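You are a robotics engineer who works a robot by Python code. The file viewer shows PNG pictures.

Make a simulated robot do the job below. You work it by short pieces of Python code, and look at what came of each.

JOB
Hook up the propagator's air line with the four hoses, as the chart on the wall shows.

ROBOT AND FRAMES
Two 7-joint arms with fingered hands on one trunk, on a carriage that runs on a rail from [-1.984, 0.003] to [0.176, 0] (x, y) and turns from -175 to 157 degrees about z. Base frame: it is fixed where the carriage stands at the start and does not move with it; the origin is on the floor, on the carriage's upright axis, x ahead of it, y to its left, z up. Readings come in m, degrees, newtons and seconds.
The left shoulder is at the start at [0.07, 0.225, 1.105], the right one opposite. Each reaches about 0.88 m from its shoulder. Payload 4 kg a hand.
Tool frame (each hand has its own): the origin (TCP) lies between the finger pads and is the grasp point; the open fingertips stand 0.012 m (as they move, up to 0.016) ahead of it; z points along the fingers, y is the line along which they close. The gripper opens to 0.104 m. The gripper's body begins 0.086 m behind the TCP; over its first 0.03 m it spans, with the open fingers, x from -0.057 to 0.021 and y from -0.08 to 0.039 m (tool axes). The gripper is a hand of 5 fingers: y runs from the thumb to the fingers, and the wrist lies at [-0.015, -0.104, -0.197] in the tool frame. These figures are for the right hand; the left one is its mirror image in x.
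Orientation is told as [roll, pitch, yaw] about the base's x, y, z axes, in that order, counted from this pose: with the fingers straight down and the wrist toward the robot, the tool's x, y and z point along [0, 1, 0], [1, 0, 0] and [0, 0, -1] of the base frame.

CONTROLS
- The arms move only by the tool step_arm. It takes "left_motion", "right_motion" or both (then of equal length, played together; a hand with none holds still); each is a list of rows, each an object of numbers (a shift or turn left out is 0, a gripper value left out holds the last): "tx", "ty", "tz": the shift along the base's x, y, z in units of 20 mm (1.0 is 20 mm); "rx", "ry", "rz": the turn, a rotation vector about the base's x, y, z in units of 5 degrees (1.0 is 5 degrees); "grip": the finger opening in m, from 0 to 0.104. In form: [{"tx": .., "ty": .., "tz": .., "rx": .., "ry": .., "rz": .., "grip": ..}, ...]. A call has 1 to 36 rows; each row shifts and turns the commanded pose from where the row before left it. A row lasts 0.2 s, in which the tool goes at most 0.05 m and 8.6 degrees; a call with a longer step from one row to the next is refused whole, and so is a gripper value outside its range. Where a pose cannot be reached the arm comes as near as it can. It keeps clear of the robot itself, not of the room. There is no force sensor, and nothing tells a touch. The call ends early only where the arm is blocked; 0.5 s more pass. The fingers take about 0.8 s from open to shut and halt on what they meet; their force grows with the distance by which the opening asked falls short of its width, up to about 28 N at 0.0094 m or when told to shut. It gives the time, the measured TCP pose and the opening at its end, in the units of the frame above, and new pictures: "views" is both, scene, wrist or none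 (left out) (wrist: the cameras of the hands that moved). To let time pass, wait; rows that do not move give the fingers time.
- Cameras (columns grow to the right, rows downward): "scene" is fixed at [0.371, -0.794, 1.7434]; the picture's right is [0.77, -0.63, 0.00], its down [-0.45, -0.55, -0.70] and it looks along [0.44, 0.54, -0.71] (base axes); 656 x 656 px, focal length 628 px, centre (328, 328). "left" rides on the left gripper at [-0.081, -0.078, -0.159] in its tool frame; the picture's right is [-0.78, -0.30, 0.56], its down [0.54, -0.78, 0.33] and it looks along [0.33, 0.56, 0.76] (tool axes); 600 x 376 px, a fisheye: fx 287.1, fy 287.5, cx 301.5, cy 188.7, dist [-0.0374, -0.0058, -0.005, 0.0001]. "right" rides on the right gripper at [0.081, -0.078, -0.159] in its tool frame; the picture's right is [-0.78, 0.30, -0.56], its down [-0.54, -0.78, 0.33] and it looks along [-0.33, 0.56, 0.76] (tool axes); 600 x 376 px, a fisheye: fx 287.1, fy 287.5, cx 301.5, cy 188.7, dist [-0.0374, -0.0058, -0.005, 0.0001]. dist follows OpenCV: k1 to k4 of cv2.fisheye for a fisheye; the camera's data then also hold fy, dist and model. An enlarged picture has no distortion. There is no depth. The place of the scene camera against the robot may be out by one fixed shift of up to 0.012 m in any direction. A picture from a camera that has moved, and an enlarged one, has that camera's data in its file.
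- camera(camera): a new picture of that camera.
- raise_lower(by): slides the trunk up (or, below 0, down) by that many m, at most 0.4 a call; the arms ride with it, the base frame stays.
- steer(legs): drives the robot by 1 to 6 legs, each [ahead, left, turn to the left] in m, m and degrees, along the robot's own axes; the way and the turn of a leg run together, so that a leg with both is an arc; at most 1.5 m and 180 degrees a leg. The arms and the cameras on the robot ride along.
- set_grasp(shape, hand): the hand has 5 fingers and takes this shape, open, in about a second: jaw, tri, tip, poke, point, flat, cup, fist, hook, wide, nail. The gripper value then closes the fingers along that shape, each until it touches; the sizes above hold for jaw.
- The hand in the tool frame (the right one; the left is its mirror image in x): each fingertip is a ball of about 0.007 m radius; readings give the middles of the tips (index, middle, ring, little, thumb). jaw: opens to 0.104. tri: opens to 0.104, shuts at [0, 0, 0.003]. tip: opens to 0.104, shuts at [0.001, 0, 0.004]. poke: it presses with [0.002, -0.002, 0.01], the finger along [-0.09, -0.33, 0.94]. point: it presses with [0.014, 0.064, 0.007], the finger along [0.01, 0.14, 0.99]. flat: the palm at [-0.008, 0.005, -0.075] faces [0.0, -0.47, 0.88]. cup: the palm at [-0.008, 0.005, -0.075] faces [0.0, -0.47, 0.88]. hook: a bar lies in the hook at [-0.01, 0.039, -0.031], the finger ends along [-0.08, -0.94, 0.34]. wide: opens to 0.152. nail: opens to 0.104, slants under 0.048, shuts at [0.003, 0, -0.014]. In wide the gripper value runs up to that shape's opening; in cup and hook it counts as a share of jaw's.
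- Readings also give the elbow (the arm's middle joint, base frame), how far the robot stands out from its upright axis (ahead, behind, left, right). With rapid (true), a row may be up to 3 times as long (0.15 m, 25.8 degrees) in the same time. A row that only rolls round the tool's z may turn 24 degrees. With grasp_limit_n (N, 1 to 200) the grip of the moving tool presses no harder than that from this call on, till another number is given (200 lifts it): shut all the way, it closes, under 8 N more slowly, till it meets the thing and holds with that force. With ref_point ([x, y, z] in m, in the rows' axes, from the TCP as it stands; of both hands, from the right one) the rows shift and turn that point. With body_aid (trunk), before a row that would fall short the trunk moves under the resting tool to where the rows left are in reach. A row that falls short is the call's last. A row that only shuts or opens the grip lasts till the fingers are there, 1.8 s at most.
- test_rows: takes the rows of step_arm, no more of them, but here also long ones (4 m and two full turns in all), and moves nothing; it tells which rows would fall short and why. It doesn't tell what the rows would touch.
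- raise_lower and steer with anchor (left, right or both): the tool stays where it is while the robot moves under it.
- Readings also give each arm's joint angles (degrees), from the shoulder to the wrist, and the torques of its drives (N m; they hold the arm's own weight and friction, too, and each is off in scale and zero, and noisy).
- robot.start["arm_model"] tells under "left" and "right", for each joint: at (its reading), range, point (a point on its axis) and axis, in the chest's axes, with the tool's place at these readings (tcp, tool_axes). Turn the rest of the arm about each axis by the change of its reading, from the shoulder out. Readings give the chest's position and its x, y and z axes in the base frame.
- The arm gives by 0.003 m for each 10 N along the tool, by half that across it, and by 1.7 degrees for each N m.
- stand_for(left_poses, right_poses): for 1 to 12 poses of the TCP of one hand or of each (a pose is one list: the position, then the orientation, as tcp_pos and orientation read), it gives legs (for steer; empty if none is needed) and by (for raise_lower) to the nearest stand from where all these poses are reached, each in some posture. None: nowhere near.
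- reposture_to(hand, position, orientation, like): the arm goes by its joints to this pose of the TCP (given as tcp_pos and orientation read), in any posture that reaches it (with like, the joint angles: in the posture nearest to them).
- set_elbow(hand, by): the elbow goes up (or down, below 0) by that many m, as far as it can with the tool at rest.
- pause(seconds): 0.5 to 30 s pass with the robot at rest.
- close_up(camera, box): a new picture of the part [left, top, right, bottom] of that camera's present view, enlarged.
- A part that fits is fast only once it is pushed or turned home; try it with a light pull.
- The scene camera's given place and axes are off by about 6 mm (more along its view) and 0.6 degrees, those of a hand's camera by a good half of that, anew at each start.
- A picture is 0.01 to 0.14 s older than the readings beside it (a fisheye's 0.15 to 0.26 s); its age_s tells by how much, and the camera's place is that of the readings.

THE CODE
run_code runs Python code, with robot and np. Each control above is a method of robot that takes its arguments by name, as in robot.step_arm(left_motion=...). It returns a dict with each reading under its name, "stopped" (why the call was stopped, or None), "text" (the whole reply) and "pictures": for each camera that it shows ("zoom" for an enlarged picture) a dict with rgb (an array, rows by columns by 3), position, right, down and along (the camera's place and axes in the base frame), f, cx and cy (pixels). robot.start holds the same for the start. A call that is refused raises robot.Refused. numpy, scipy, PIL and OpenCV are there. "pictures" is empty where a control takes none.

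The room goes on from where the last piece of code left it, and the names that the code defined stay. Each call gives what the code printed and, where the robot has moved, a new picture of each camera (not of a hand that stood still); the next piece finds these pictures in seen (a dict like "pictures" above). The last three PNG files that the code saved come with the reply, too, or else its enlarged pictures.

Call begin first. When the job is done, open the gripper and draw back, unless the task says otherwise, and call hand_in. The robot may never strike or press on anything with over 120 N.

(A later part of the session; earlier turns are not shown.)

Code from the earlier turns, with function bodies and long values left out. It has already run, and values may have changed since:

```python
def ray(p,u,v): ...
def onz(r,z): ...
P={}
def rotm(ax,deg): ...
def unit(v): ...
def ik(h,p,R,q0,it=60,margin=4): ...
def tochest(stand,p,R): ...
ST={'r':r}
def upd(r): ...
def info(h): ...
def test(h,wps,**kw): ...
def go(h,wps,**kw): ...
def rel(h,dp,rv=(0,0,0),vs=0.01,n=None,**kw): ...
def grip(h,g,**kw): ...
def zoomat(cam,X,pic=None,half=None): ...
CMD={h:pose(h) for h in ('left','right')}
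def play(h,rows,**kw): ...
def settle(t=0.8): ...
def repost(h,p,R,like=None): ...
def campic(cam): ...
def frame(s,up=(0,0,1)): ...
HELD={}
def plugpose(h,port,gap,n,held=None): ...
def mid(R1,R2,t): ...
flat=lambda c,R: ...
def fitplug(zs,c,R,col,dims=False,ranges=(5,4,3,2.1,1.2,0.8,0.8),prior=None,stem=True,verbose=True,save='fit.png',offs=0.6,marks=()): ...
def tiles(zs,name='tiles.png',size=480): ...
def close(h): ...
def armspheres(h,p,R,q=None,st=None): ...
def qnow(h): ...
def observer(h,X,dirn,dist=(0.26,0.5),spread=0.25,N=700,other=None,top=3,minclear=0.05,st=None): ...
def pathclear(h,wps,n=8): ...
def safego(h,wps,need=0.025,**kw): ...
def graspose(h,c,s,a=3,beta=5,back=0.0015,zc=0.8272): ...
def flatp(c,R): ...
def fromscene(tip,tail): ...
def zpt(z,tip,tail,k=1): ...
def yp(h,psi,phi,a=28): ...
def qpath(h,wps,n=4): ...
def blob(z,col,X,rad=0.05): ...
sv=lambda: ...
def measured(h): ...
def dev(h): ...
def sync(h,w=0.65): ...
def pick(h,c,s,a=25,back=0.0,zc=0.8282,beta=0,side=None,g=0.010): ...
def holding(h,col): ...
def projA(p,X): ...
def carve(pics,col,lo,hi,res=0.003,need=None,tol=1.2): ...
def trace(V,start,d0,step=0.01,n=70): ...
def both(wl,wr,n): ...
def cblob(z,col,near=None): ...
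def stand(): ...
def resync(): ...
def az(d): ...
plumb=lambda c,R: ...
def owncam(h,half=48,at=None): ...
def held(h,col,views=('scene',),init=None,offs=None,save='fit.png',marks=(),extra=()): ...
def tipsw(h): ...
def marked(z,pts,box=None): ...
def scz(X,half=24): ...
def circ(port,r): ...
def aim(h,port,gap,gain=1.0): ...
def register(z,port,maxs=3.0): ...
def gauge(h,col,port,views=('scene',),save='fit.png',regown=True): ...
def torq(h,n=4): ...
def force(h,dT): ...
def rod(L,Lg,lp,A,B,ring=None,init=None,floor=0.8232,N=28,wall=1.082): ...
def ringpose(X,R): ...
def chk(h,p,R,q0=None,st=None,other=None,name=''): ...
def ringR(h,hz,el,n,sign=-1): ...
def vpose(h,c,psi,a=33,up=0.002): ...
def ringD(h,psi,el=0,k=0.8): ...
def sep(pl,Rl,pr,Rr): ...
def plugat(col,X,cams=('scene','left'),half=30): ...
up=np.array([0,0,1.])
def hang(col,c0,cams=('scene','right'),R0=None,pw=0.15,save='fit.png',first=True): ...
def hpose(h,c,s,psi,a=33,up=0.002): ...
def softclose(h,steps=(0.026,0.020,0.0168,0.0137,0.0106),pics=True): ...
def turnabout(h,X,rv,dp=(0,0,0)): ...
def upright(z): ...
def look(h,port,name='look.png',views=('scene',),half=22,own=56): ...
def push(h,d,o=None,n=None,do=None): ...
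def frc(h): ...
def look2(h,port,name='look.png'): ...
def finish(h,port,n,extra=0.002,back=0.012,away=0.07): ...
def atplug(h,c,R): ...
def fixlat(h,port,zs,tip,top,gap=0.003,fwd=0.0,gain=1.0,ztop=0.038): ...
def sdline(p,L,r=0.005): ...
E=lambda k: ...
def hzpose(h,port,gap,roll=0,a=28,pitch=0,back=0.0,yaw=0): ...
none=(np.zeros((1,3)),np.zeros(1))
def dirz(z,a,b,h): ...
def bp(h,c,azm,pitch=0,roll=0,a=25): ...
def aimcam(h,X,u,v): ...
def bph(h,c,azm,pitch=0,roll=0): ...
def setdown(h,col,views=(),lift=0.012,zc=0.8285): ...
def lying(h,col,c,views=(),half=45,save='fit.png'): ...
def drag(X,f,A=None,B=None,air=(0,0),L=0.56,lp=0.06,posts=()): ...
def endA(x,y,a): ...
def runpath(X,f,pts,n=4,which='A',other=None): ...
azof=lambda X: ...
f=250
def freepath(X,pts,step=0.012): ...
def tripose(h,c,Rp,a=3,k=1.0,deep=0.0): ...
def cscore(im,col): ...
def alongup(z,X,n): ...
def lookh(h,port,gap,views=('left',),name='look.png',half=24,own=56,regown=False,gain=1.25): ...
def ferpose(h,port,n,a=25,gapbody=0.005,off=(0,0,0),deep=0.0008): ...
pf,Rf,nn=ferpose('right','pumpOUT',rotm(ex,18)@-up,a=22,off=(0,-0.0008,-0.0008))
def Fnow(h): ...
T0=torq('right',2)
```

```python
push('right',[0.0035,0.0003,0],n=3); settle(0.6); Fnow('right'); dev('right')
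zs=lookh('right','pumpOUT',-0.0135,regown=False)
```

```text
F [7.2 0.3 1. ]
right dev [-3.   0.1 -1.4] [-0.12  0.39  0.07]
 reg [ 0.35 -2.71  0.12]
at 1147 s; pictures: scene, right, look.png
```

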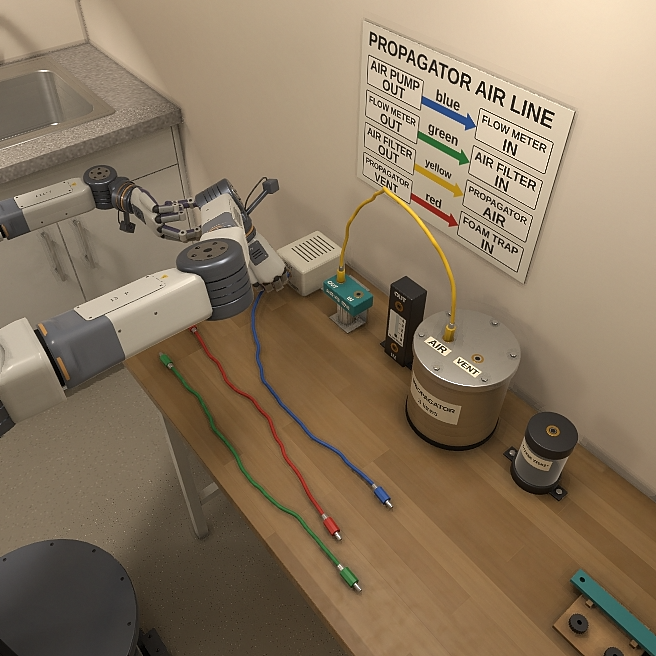

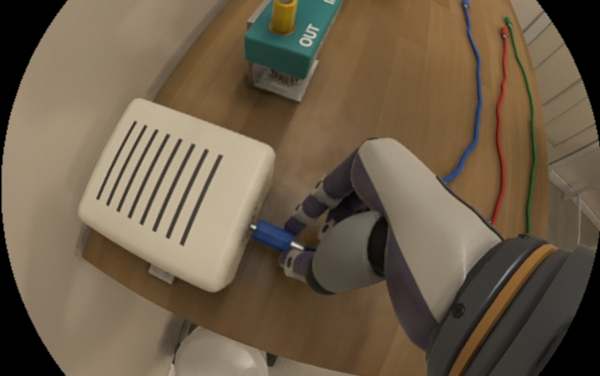

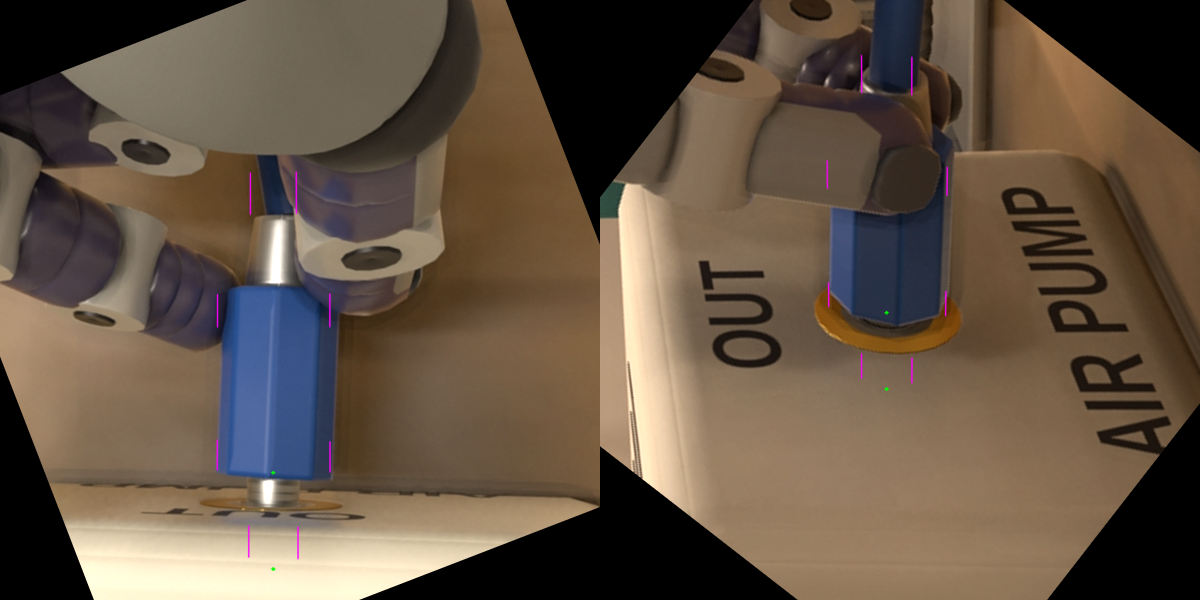

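```python
push('right',[-0.003,0,-0.001]); play('right',[{'grip':0.009},{},{'grip':0.016},{},{}]); settle(0.5)
rel('right',[-0.0065,0,-0.0003],n=3); settle(0.5); dev('right')
softclose('right',(0.011,0.0075,0.004,0.0005),pics=False); T0=torq('right',2)
zs=lookh('right','pumpOUT',-0.0105,name='look0.png')
push('right',[0.0095,0.0003,0.0008],n=5); settle(0.5); Fnow('right'); dev('right')
zs=lookh('right','pumpOUT',-0.0135,regown=False)
```

```text
right dev [ 0.2  0.4 -0.6] [-0.15  0.24 -0.03]
0.011 0.0067 [0.0016, 0.0116, 0.0046] [-0.0003, -0.0106, 0.0031]
0.0075 0.0036 [0.0008, 0.0108, 0.0046] [0.0, -0.0119, 0.0029]
0.004 0.0054 [0.0008, 0.0095, 0.0034] [0.0005, -0.0103, 0.0033]
0.0005 0.0 [0.0008, 0.0091, 0.0051] [0.0004, -0.0078, 0.0031]
 reg [-0.82 -0.1   0.12]
F [ 9.5  1.4 -0.2]
right dev [-5.9  0.1  0.5] [-0.18  0.45 -0.13]
 reg [-1.04 -1.84  0.1 ]
at 1163 s; pictures: scene, look0.png, look.png
```

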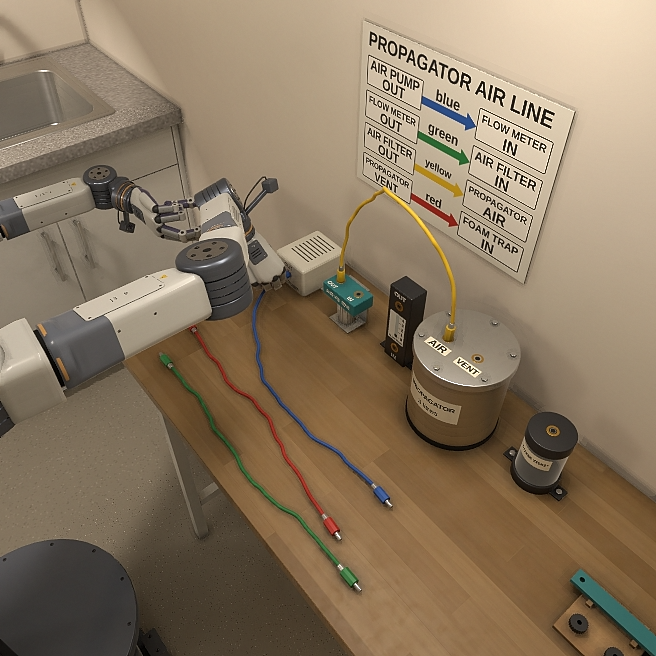

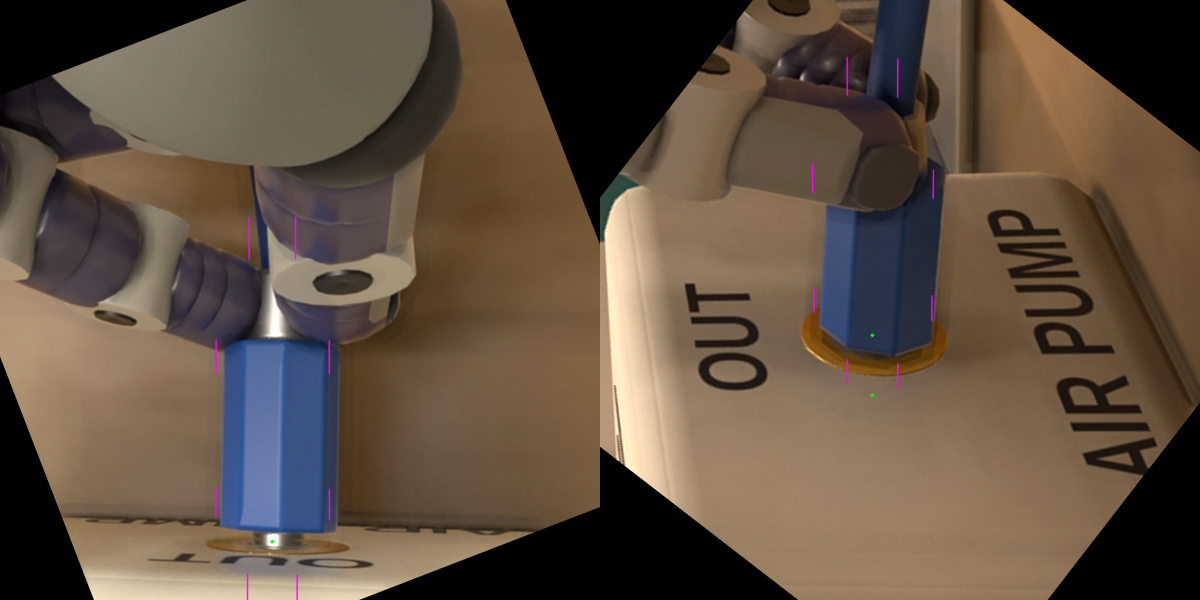

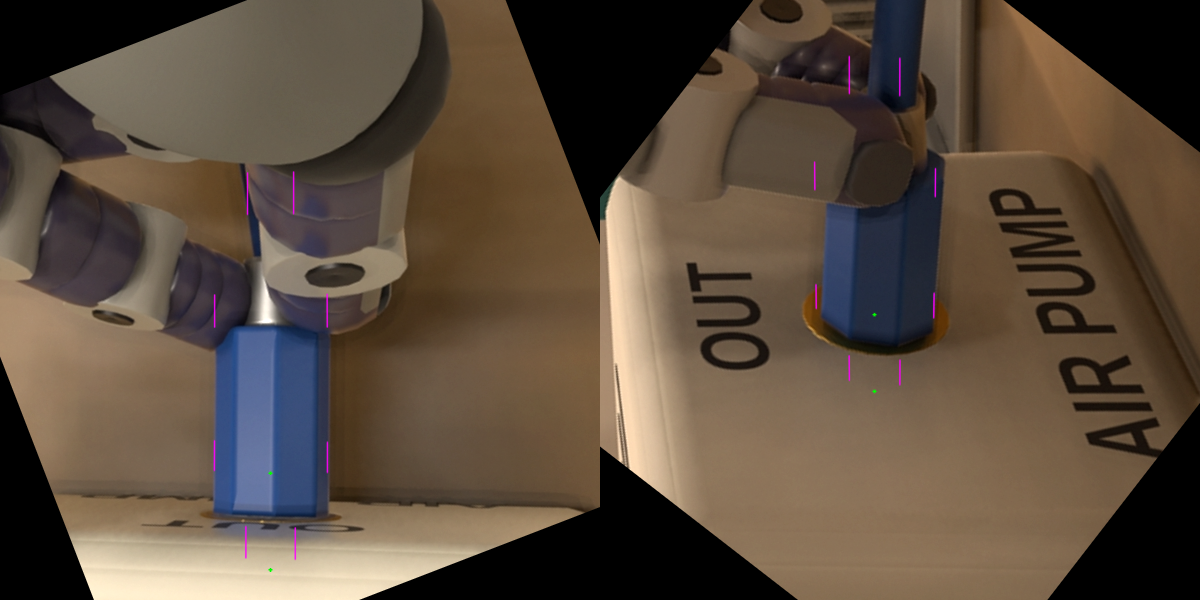

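```python
push('right',[0.001,0,0]); settle(0.5); push('right',[-0.012,0,0],n=5); settle(0.5); Fnow('right'); z1=owncam('right',56)
push('right',[0.003,0,0]); play('right',[{'grip':0.008},{},{'grip':0.016},{},{'grip':0.028},{},{}]); settle(0.8); z2=owncam('right',56)
p,R=CMD['right']; go('right',[(p-nn*0.03+[-0.005,0,0],R),(p+[-0.06,-0.02,0.11],R)],vs=0.012); settle(0.6); sync('right')
tiles([z1,z2,upright(zoomat('left',P['pumpOUT']+[-0.012,0,0],half=22))],size=500)
```

```text
F [-4.4 -0.8  0.3]
right sync [-0.9  0.1  0.3] [-0.19  0.22 -0.06]
at 1174 s; pictures: scene, right, tiles.png
```

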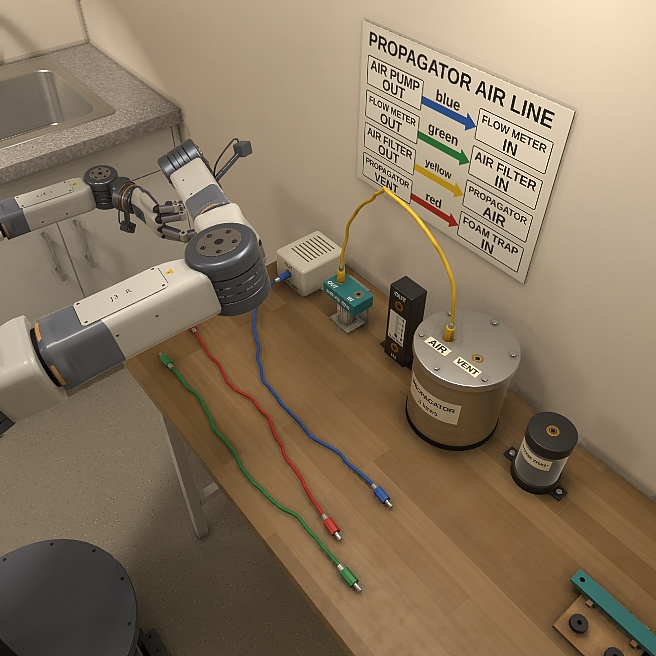

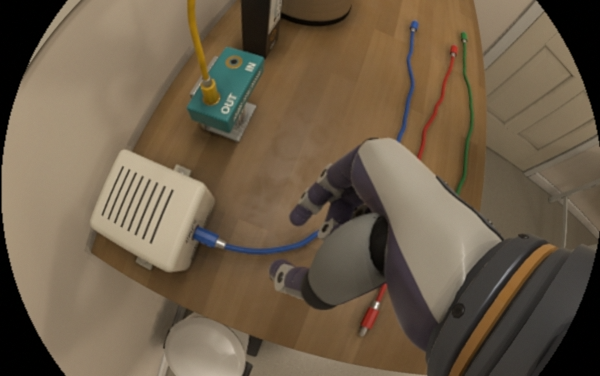

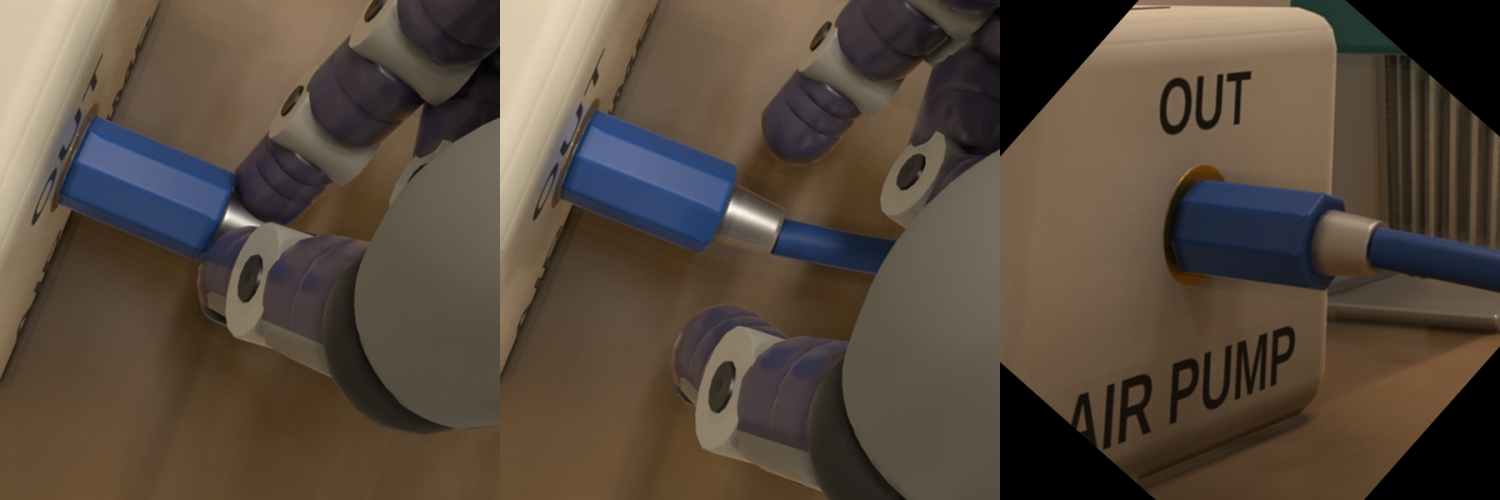

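```python
s=campic('scene'); px=[(256,320),(256,345),(260,370),(270,392),(286,411),(304,430),(327,447),(348,464),(366,481),(375,489)]
pts=np.array([onz(ray(s,*q),0.824)[:2] for q in px]); print(np.round(pts,3))
cb2,Rb2=zpt(s,(392.5,506),(372,485)); print(cb2,Rb2[:,0])
A=(P['pumpOUT'][:2]-[0.035,0],np.array([-1.,0]))
pl=np.r_[[A[0]],[[0.88,0.048]],pts[:-1],[cb2[:2]-Rb2[:2,0]*0.0225]]; sl=np.r_[0,np.cumsum(np.linalg.norm(np.diff(pl,axis=0),axis=1))]; print('len',sl[-1])
Lb=sl[-1]; X0=np.stack([np.interp(np.linspace(0,sl[-1],21),sl,pl[:,i]) for i in range(2)],1)
azB=lambda X:round(np.degrees(np.arctan2(*(X[-1]-X[-2])[::-1])),1)
def freeB(X,pts,step=0.012):
    out=[]
    for q in pts:
        a=X[-1].copy(); n=int(np.ceil(np.linalg.norm(np.array(q)-a)/step))
        for t in np.linspace(0,1,n+1)[1:]: X,_=drag(X,f,A=A,B=(a+(np.array(q)-a)*t,None),air=(0.15,0.1),L=Lb)
        out.append(azB(X))
    return X,out
END=(0.925,-0.246)
for nm,pp in dict(a=[(0.83,-0.39),(0.88,-0.32),END],b=[(0.84,-0.37),(0.89,-0.28),(0.91,-0.20),END],c=[(0.84,-0.37),(0.89,-0.28),(0.90,-0.15),END],d=[(0.83,-0.37),(0.86,-0.27),(0.87,-0.17),(0.89,-0.23),END]).items():
    X,o=freeB(X0,pp); X2,M=drag(X,f,A=A,B=endA(0.958,-0.246,0),air=(0.15,0.14),L=Lb); print(nm,o,'M',M,'min x %.3f'%min(X[:,0].min(),X2[:,0].min()))
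```

```text
[[ 0.84   0.013]
 [ 0.799 -0.046]
 [ 0.768 -0.106]
 [ 0.752 -0.162]
 [ 0.749 -0.216]
 [ 0.749 -0.27 ]
 [ 0.758 -0.323]
 [ 0.764 -0.372]
 [ 0.766 -0.416]
 [ 0.768 -0.436]]
[ 0.7677 -0.4517  0.8275] [ 0.0049 -1.      0.    ]
len 0.5624410744455574
a [np.float64(-52.6), np.float64(-22.4), np.float64(0.4)] M [np.float64(4.5), np.float64(-1.1)] min x 0.723
b [np.float64(-44.4), np.float64(-9.4), np.float64(16.0), np.float64(-10.6)] M [np.float64(2.2), np.float64(-3.6)] min x 0.717
c [np.float64(-44.4), np.float64(-9.4), np.float64(30.7), np.float64(-16.5)] M [np.float64(1.1), np.float64(-4.4)] min x 0.717
d [np.float64(-47.0), np.float64(-10.0), np.float64(22.1), np.float64(-12.2), np.float64(-18.1)] M [np.float64(0.8), np.float64(-4.6)] min x 0.718
at 1174 s; pictures: none, as the robot has not moved
```

```python
HELD['left']=(np.array([0,0,0.0045]),frame([-np.cos(np.radians(25)),0,np.sin(np.radians(25))],[0,0,-1]))
pathB=[bph('left',(0.768,-0.452,0.8275),-90),bph('left',(0.80,-0.425,0.837),-70,6),bph('left',(0.835,-0.38,0.84),-50,8),bph('left',(0.878,-0.305,0.845),-20,9,5),bph('left',(0.925,-0.25,0.852),-2,7,15),bph('left',(0.975,-0.246,0.856),0,0,15)]
for st in ((0.175,-38,1.15),(0.175,-46,1.15)):
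    q=np.array([80,55,-100,105,-150,50,-70.]); print(st)
    for w in pathB: q=chk('left',*w,q0=q,st=st,other=none)
```

```text
(0.175, -38, 1.15)
 [ 0.768 -0.45   0.832] q [  83.    8. -107.   61. -134.   58.  -59.] e 0.0000 other 1.150 [(0.021, 'pip4', 'table'), (0.023, 'thb2', 'table')]
 [ 0.799 -0.423  0.841] q [  86.    8. -112.   62. -134.   66.  -37.] e 0.0000 other 1.150 [(0.024, 'pip4', 'table'), (0.031, 'thb2', 'table')]
 [ 0.833 -0.378  0.844] q [  86.    7. -114.   59. -129.   77.  -24.] e 0.0000 other 1.150 [(0.025, 'pip4', 'table'), (0.034, 'thb2', 'table')]
 [ 0.876 -0.304  0.849] q [  86.    8. -113.   50. -119.   88.  -10.] e 0.0000 other 1.150 [(0.027, 'pip4', 'table'), (0.041, 'thb2', 'table')]
 [ 0.923 -0.249  0.856] q [  86.   14. -109.   46. -113.   87.   -5.] e 0.0000 other 1.150 [(0.032, 'pip4', 'table'), (0.048, 'pip1', 'table')]
 [ 0.973 -0.245  0.86 ] q [  81.   -7. -101.    5. -110.   80.  -39.] e 0.0114 other 1.149 [(0.013, 'thb2', 'flow'), (0.016, 'pip1', 'flow')]
(0.175, -46, 1.15)
 [ 0.768 -0.45   0.832] q [  84.   21. -106.   72. -137.   62.  -54.] e 0.0000 other 1.153 [(0.021, 'pip4', 'table'), (0.023, 'thb2', 'table')]
 [ 0.799 -0.423  0.841] q [  87.   21. -112.   73. -136.   70.  -32.] e 0.0000 other 1.153 [(0.024, 'pip4', 'table'), (0.031, 'thb2', 'table')]
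 [ 0.833 -0.378  0.844] q [  88.   20. -115.   70. -131.   80.  -19.] e 0.0000 other 1.153 [(0.025, 'pip4', 'table'), (0.034, 'thb2', 'table')]
 [ 0.876 -0.304  0.849] q [  88.   22. -114.   63. -119.   90.   -4.] e 0.0000 other 1.153 [(0.027, 'pip4', 'table'), (0.041, 'thb2', 'table')]
 [ 0.923 -0.249  0.856] q [  88.   29. -110.   60. -113.   89.    2.] e 0.0000 other 1.153 [(0.032, 'pip4', 'table'), (0.048, 'pip1', 'table')]
 [ 0.973 -0.245  0.86 ] q [  85.   22. -105.   33. -108.   87.  -18.] e 0.0000 other 1.153 [(0.013, 'thb2', 'flow'), (0.016, 'pip1', 'flow')]
at 1174 s; pictures: none, as the robot has not moved
```

```python
p,R=CMD['left']; assert safego('left',[(p+[-0.06,0.08,0.06],R),(np.array([0.66,0.32,1.14]),R)],vs=0.03)
Rn=rotm([0,0,1],27)@ringD('right',10,0,0.8)
assert safego('right',[(np.array([0.80,0.0,1.06]),mid(CMD['right'][1],Rn,0.5)),(np.array([0.72,-0.02,1.12]),Rn)],vs=0.03,vr=6); info('right'); info('left')
for h in ('left','right'):
    c_,r_=armspheres(h,*CMD[h],qnow(h)); print(h,'radius',(np.linalg.norm(c_[:,:2]-[0.175,0],axis=1)+r_).max(),'low',(c_[:,2]-r_).min())
```

```text
path ((0.145, 'pip1', 'table'), 0.11, 0.0) reach
path ((0.12, 'tcp', 'pump'), 0.184, 0.0239) right hand would fall short: row 26, 28 (row 26: joint 4 at its end (1 is at the shoulder); short by 0.009 m and 5.0 degrees; the last pose is in reach with the trunk moved by -0.05 m; with body_aid the robot looks for a place from which the rows are in reach)
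right fingertips at the last pose, as now bent (base frame): [[0.736, -0.01, 1.13], [0.701, -0.047, 1.155], [0.705, -0.065, 1.158], [0.707, -0.077, 1.163], [0.708, -0.03, 1.104]]
NOT MOVED
Traceback (most recent call last):
  File "code184", line 4, in <module>
    assert safego('right',[(np.array([0.80,0.0,1.06]),mid(CMD['right'][1],Rn,0.5)),(np.array([0.72,-0.02,1.12]),Rn)],vs=0.03,vr=6); info('right'); info('left')
           ~~~~~~^^^^^^^^^^^^^^^^^^^^^^^^^^^^^^^^^^^^^^^^^^^^^^^^^^^^^^^^^^^^^^^^^^^^^^^^^^^^^^^^^^^^^^^^^^^^^^^^^^^^^^^^^^^^^^^^^
AssertionError
at 1177 s; pictures: scene, left
```

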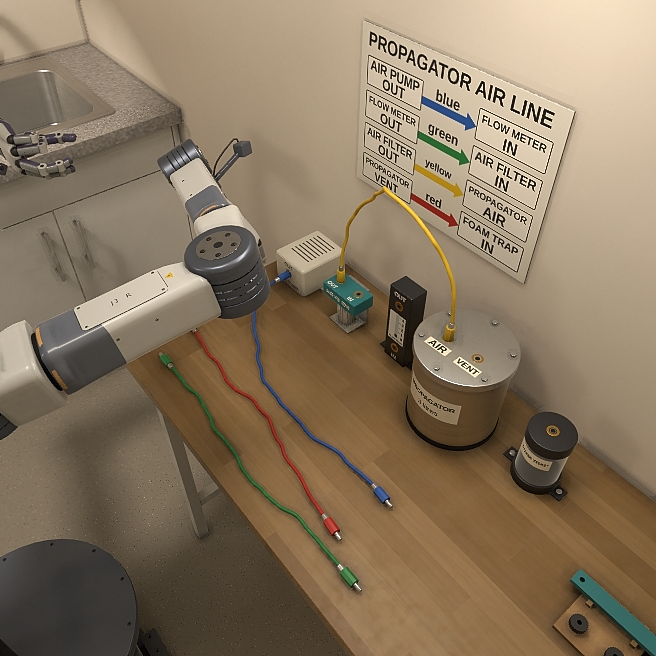

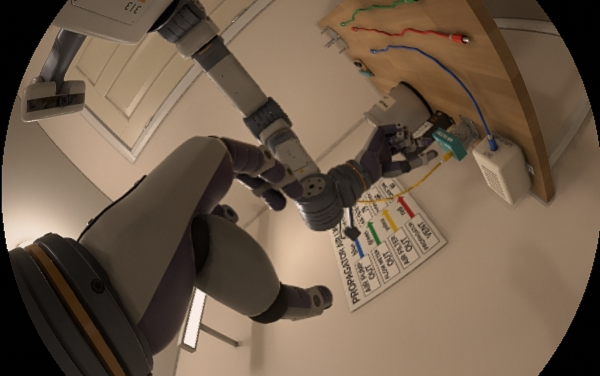

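```python
assert safego('right',[(np.array([0.82,0.0,1.05]),mid(CMD['right'][1],Rn,0.5)),(np.array([0.80,0.0,1.10]),Rn)],vs=0.03,vr=6)
for h in ('left','right'):
    c_,r_=armspheres(h,*CMD[h],qnow(h)); rad=(np.linalg.norm(c_[:,:2]-[0.175,0],axis=1)+r_).max(); low=(c_[:,2]-r_).min(); print(h,'radius',rad,'low',low); assert rad<0.72 and low>0.98
r=upd(robot.steer(legs=[[0,0,-74]])); resync()
```

```text
path ((0.117, 'tcp', 'pump'), 0.185, 0.0001) reach
left radius 0.6765709510753067 low 0.992196164979763
right radius 0.6537373521363273 low 1.075000000000001
left [0.6146, -0.381, 1.1381] [91.0, 7.5, 166.5] open 0.0644 q [64.8, 44.4, -49.6, 91.9, -36.5, 60.0, 21.1] elb [0.7103, 0.0848, 1.0536] chest [0.1746, 0.0, 1.1484] -47.1
right [0.3436, -0.6042, 1.1012] [0.2, -38.8, -37.4] open 0.0299 q [127.2, 81.8, -121.1, 130.8, -149.0, 40.3, -109.0] elb [-0.1513, -0.4749, 1.1776] chest [0.1746, 0.0, 1.1484] -47.1
stand [  0.175 -47.204   1.148] [0.1718, -0.0004, -47.1]
at 1186 s; pictures: scene, right, left
```

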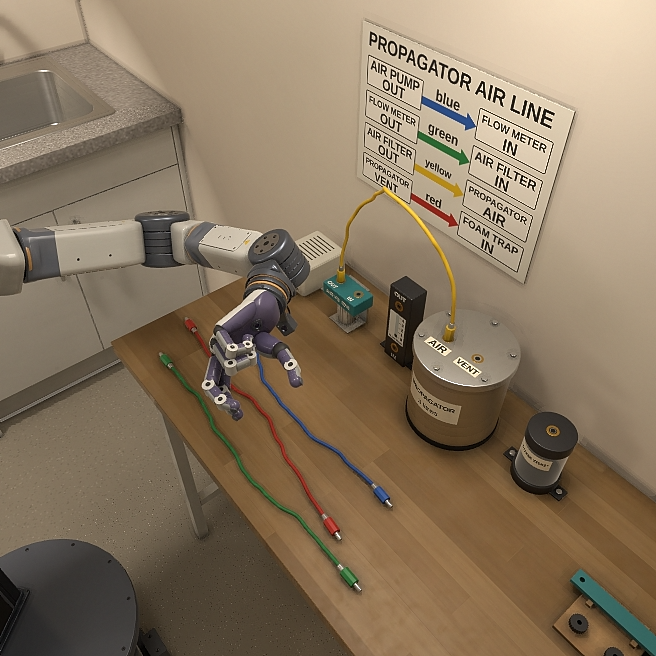

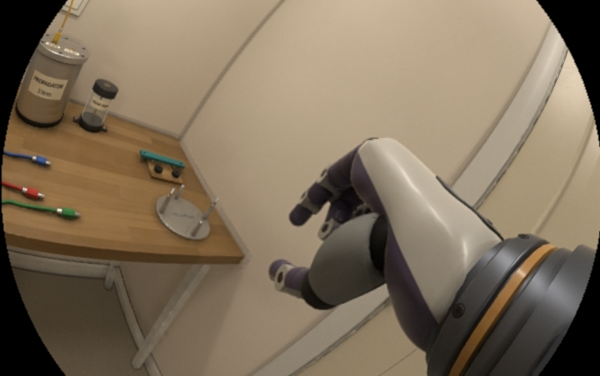

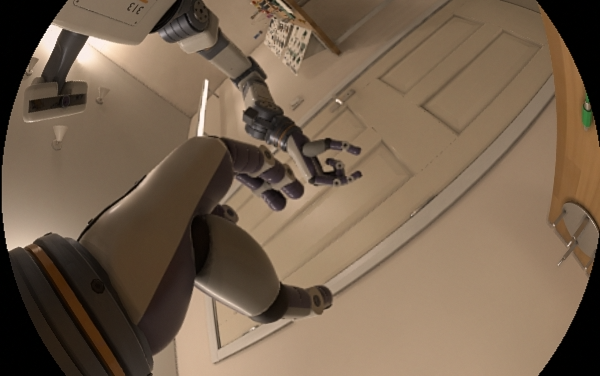

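```python
upd(robot.set_grasp(shape='tip',hand='left')); grip('left',0.03)
pg,Rg=graspose('left',cb2,Rb2[:,0],a=30,beta=0,back=0,zc=0.8282)
repost('left',np.array([0.72,-0.43,1.10]),Rg,like=[90,45,-100,100,-130,60,-70])
assert safego('left',[(pg+[0,0,0.055]-Rg[:,1]*0.022,Rg)],vs=0.025); settle(0.6); sync('left'); info('left')
st=stand(); sp=[]
q=qnow('left')
for w in pathB:
    q,e=ik('left',*tochest(st,*w),q); sp.append(armspheres('left',*w,q))
oth=(np.concatenate([a for a,b in sp]),np.concatenate([b for a,b in sp]))
ob=observer('right',P['flowIN']+[-0.005,0,0],[-0.70,-0.69,0.17],dist=(0.45,0.7),N=3000,spread=0.1,top=4,minclear=0.05,other=sp[-1])
for a in ob[:4]:
    sc,sr=armspheres('right',a[1],a[2],a[3]); print((np.linalg.norm(sc[:,None]-oth[0][None],axis=-1)-sr[:,None]-oth[1][None]).min())
```

```text
left [0.7221, -0.4291, 1.1006] [-30.1, 0.0, 0.3] open 0.0285 q [113.6, 29.0, -103.5, 90.9, -114.8, 76.7, -56.8] elb [0.6871, -0.0046, 1.2705] chest [0.1746, 0.0003, 1.1489] -47.1
path ((0.051, 'tcp', 'table'), 0.293, 0.0) reach
left sync [ 0.  -0.7  0.4] [-0.11  0.07  0.01]
left [0.746, -0.4511, 0.8865] [-30.1, 0.1, 0.3] open 0.0285 q [93.1, 25.1, -112.4, 83.6, -135.0, 62.3, -43.5] elb [0.6964, -0.0445, 1.1579] chest [0.1749, -0.0002, 1.1502] -47.1
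cost 1.23 [ 0.742 -0.395  0.938] [-86.  69. 116.] q [ 79.  10. -89.  57. -55.  45. -33.] dir [-0.72 -0.64  0.27] L 0.48 clear 0.070 other 0.120
cost 1.23 [ 0.724 -0.429  0.969] [-113.   66.   95.] q [ 77.  14. -85.  53. -39.  51. -52.] dir [-0.69 -0.68  0.25] L 0.52 clear 0.095 other 0.136
cost 1.24 [ 0.723 -0.409  0.942] [-131.   65.   80.] q [ 69.  13. -80.  54. -38.  48. -64.] dir [-0.72 -0.67  0.17] L 0.50 clear 0.061 other 0.138
cost 1.25 [ 0.727 -0.471  1.036] [177.  43.  24.] q [ 53.   3. -35.  47. -51.  51. -96.] dir [-0.68 -0.7   0.22] L 0.54 clear 0.095 other 0.147
-0.043373471544986
-0.014872901080504656
-0.022568126770541985
-0.021760754557051343
at 1196 s; pictures: scene, left
```

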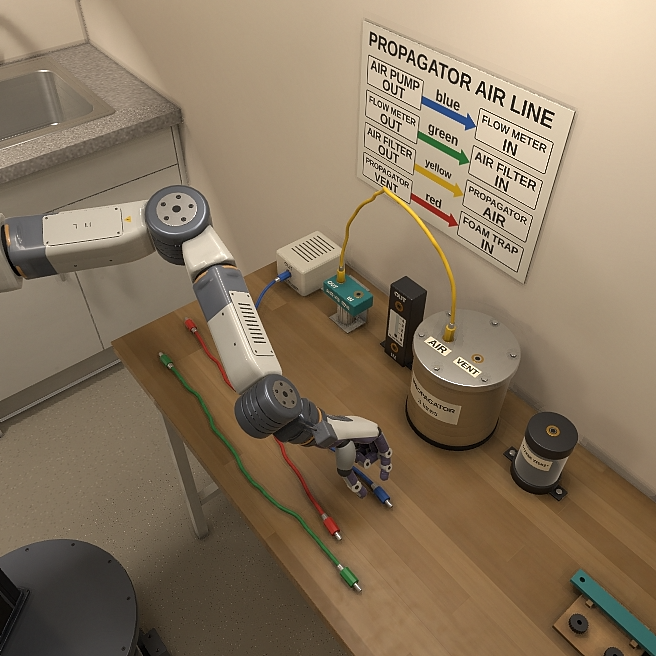

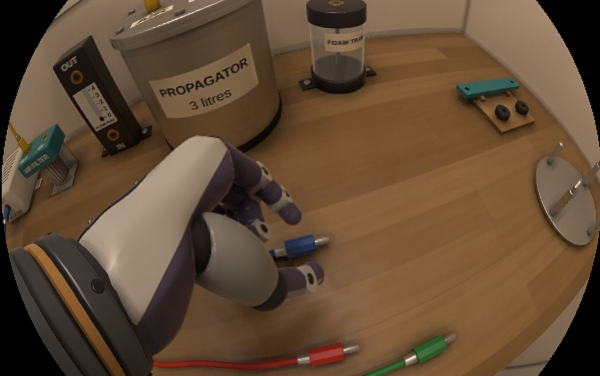

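```python
_,pob,Rob,qob,*_=ob[1]; pst=pob+[-0.17,-0.12,0.10]
q=chk('right',pst,Rob,q0=qob); sc,sr=armspheres('right',pst,Rob,q); print((np.linalg.norm(sc[:,None]-oth[0][None],axis=-1)-sr[:,None]-oth[1][None]).min())
assert safego('right',[(np.array([0.45,-0.62,1.10]),mid(CMD['right'][1],Rob,0.5)),(pst,Rob)],vs=0.03,vr=6); settle(0.5); sync('right'); info('right')
cb,Rb=lying('left','b',cb2,views=('scene',))
```

```text
[ 0.554 -0.549  1.069] q [ 82.  42. -77.  70. -38.  66. -48.] e 0.0000 other 0.095 [(0.203, 'pip1', 'table'), (0.219, 'kn1', 'table')]
0.10800163323856751
path ((0.203, 'pip1', 'table'), 0.095, 0.0001) reach
right sync [-1.3  0.6 -1.8] [-0.04  0.12  0.17]
right [0.5532, -0.5491, 1.0667] [-113.1, 65.7, 95.5] open 0.0299 q [94.7, 41.7, -101.0, 70.2, -19.1, 61.0, -58.4] elb [0.083, -0.5434, 1.1685] chest [0.1749, -0.0003, 1.1506] -47.1
plug b c [ 0.7672 -0.4525  0.8276] s [-0.0844 -0.9964  0.0066] up [ 0.21   -0.0113  0.9776] n 219 med 0.09 off [[-0.1, 0.2], [0.3, -0.0]] 
azimuth -94.8
at 1203 s; pictures: scene, right, fit.png
```

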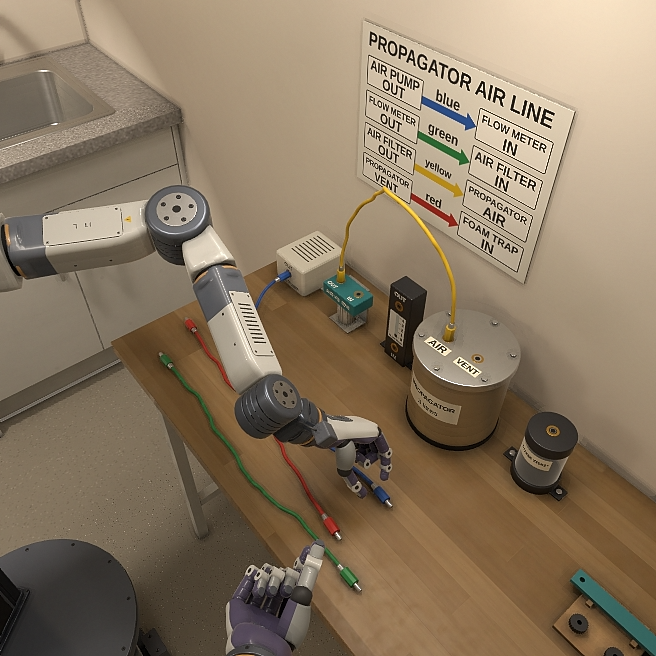

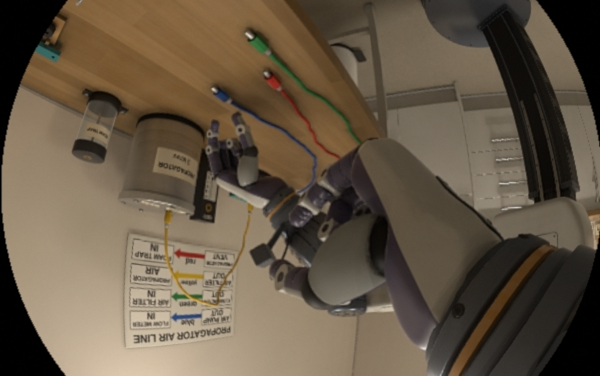

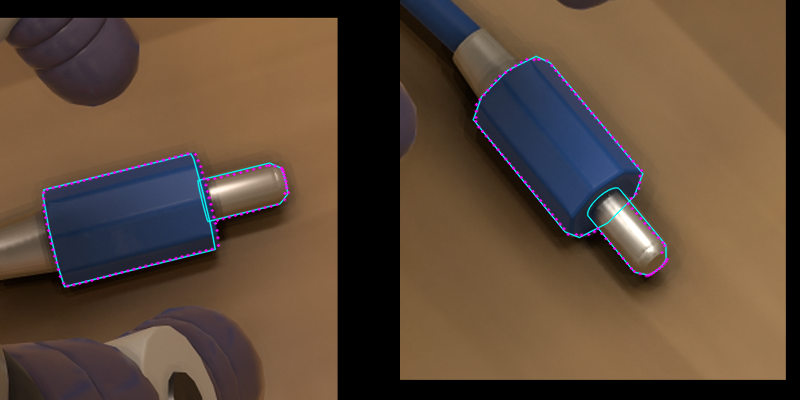

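```python
pg,Rg=pick('left',cb,Rb[:,0],a=30,back=0.0015,side='right')
s0=unit([Rb[0,0],Rb[1,0],0]); p1,R1=turnabout('left',cb,np.cross(s0,up)*5,[0,0,0.009]); go('left',[(p1,R1)],vs=0.003); settle(0.5)
c,Rr=held('left','b',views=('scene','right'))
```

```text
left sync [-0.3  1.7 -0.3] [-0.01  0.09  0.26]
left dev [ 0.1  0.4 -0.2] [-0.04  0.14 -0.24]
left dev [1.  0.5 0.8] [-0.07  0.13 -0.24]
[-0.0004, 0.0111, 0.0039] [0.0081, -0.0036, -0.0577] [-0.0003, -0.0134, 0.0037] 0.0125
plug b c [ 0.7676 -0.4521  0.8334] s [-0.0673 -0.9953  0.0696] up [-0.1389  0.0784  0.9872] n 241 med 0.13 off [[0.2, -0.2], [0.0, -0.1], [0.3, -0.2]] 
held c [1.2 0.4 6.6] tilt 31.0 side 1.0 tip [ 0.7659 -0.4782  0.8353]
at 1214 s; pictures: scene, left, tiles.png, fit.png
```

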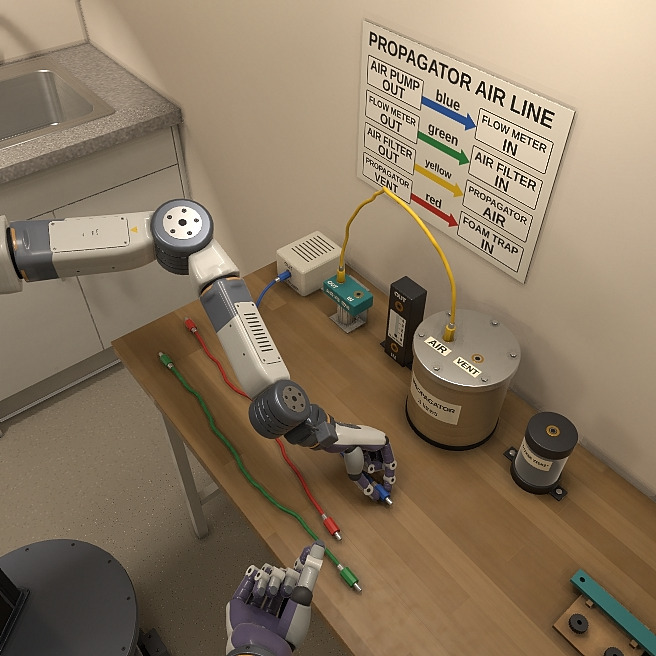

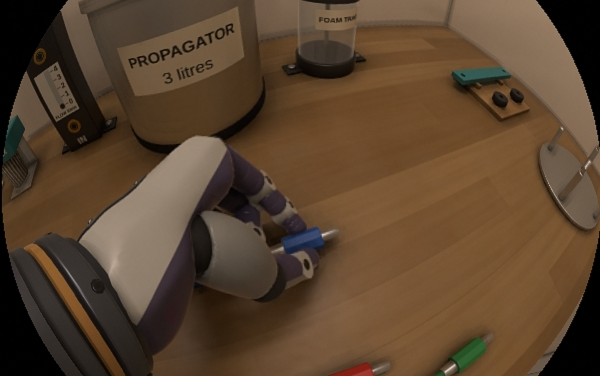

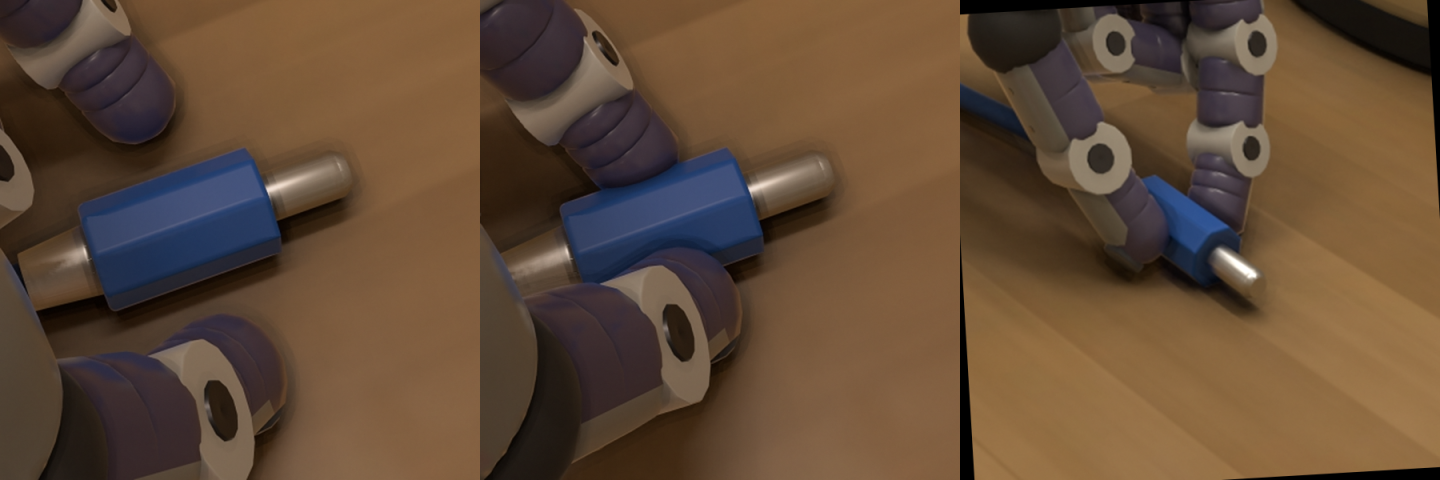

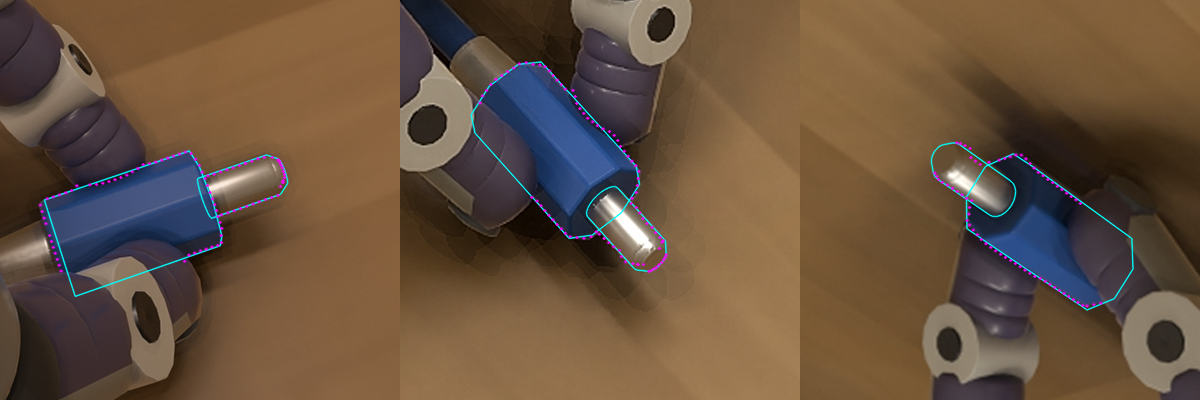

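```python
pathB=[bph('left',(0.80,-0.428,0.835),-72,5),bph('left',(0.835,-0.382,0.837),-50,7),bph('left',(0.880,-0.308,0.84),-21,8,4),bph('left',(0.915,-0.262,0.845),-4,9,10),bph('left',(0.936,-0.246,0.851),0,8,12)]
assert safego('left',pathB,vs=0.011,vr=4.5,need=-0.002)
assert safego('right',[(pob,Rob)],vs=0.035); settle(0.5); sync('right'); sync('left')
c,Rr=held('left','b',views=('scene','right'))
```

```text
path ((0.005, 'tcp', 'table'), 0.135, 0.0001) reach
path ((0.095, 'pip1', 'table'), 0.063, 0.0) reach
right sync [-0.7  1.1  0.8] [-0.15  0.04  0.24]
left sync [-2.1 -1.2 -1.3] [ 0.39  0.09 -0.41]
plug b c [ 0.9354 -0.2476  0.8528] s [ 0.9906 -0.0037  0.137 ] up [-0.1292  0.3072  0.9428] n 192 med 0.11 off [[-1.2, 0.1], [0.0, -0.1], [-0.8, 0.0]] 
held c [-1.  -0.9  5.3] tilt 31.1 side 1.1 tip [ 0.9613 -0.2477  0.8564]
at 1224 s; pictures: scene, right, left, fit.png
```

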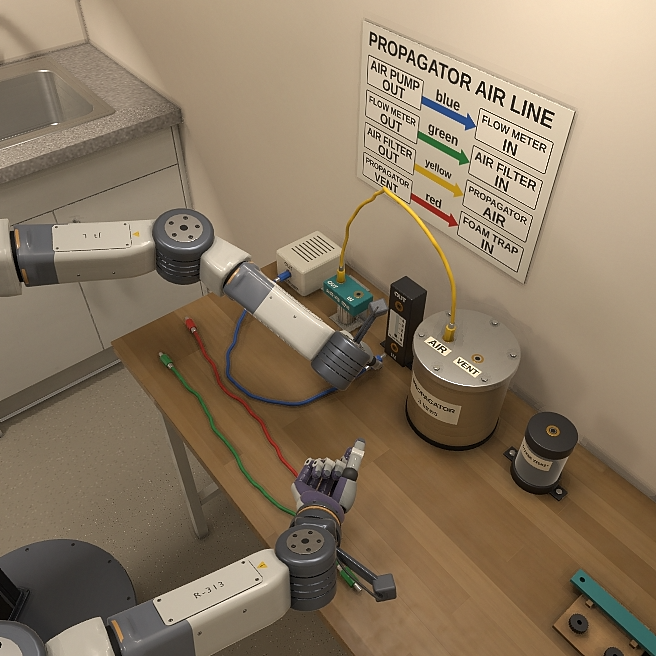

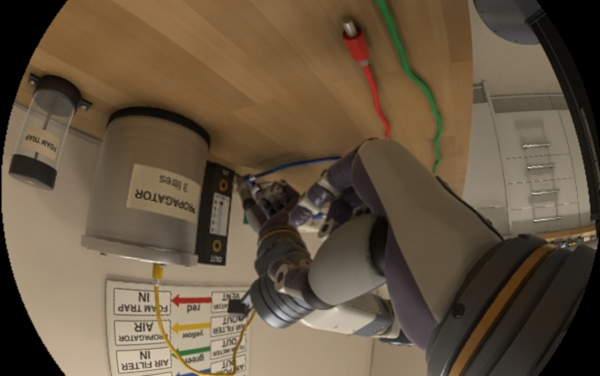

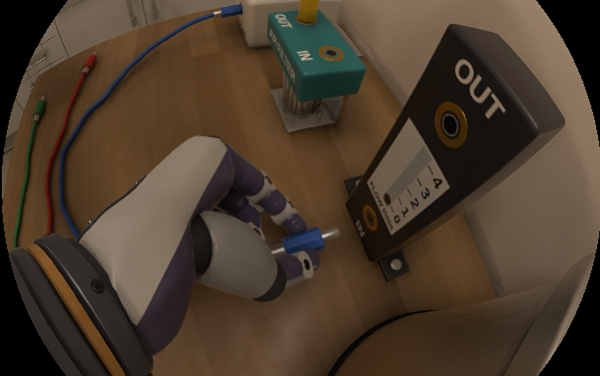

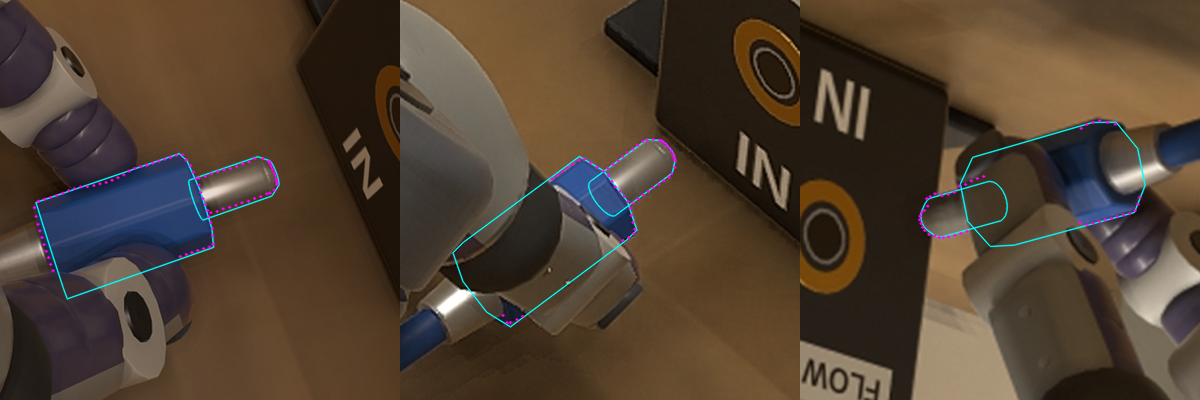

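```python
pt,Rt=aim('left','flowIN',0.003,gain=1.0); print(chk('left',pt,Rt))
t=test('left',[(pt,Rt)]); assert 'every row is in reach' in t, t['text'][:400]
go('left',[(pt,Rt)],vs=0.005,vr=2); settle(0.6)
zs=lookh('left','flowIN',0.003,views=('right',),half=18,regown=True,gain=1.4)
```

```text
[ 0.955 -0.244  0.86 ] q [  86.   26. -108.   46. -113.   91.   -7.] e 0.0000 other 0.096 [(0.033, 'pip1', 'flow'), (0.034, 'thb2', 'flow')]
[  86.2145   25.9748 -107.6731   46.0733 -113.4499   90.6892   -6.5913]
 reg [-1.13 -1.2   0.13]
 reg [0.38 1.28 0.17]
at 1226 s; pictures: scene, left, look.png
```

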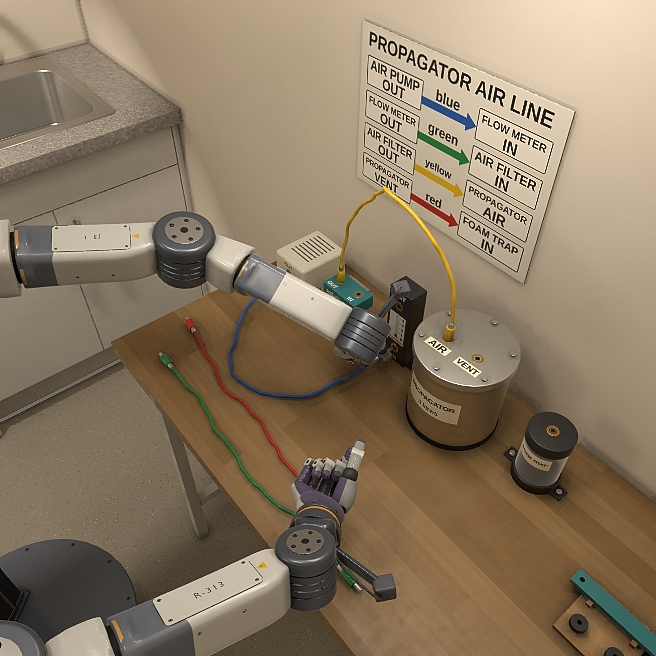

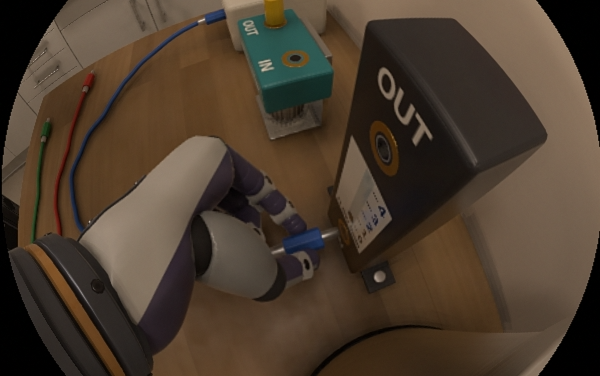

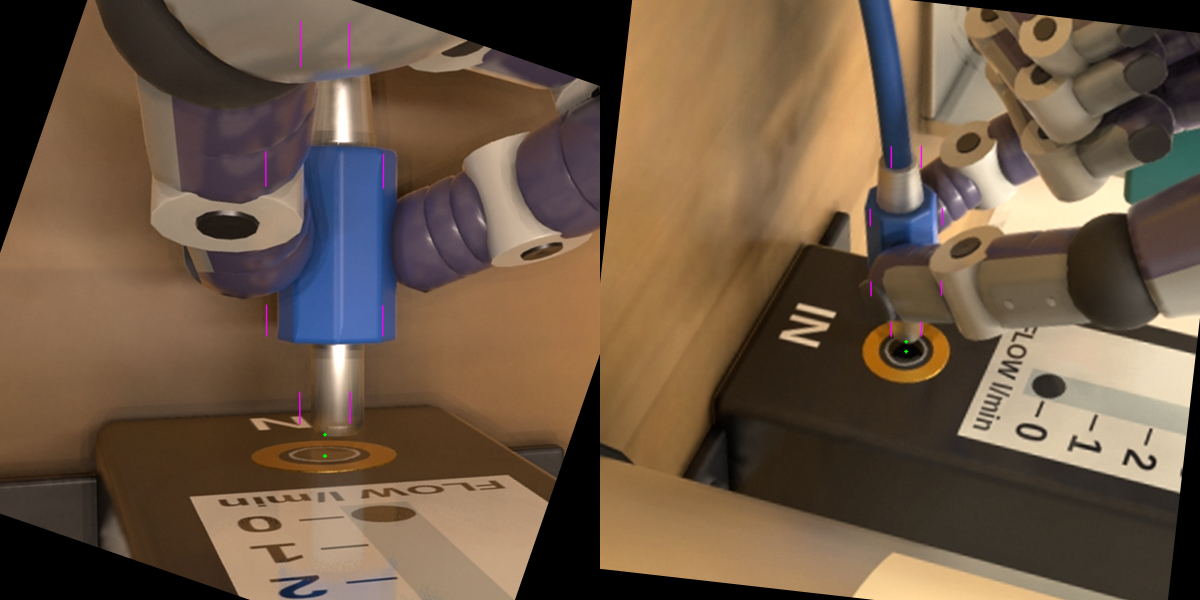

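```python
pt,Rt=fixlat('left','flowIN',zs,(13,2),(14,-4),gap=0.003,fwd=0.0015,gain=1.3)
go('left',[(pt,Rt)],vs=0.002,vr=1.5); settle(0.5); T0=np.array(ST['r']['left_joint torques'])
zs=lookh('left','flowIN',0.0015,views=('right',),half=14,regown=True,gain=1.4)
```

```text
px/mm [7.4 4.5] tip [ 0.   1.8 -0.2] top [ 0.   2.3 -1.8] lean 2.5
 reg [-0.78 -0.99  0.08]
 reg [0.27 1.4  0.12]
at 1228 s; pictures: scene, left, look.png
```

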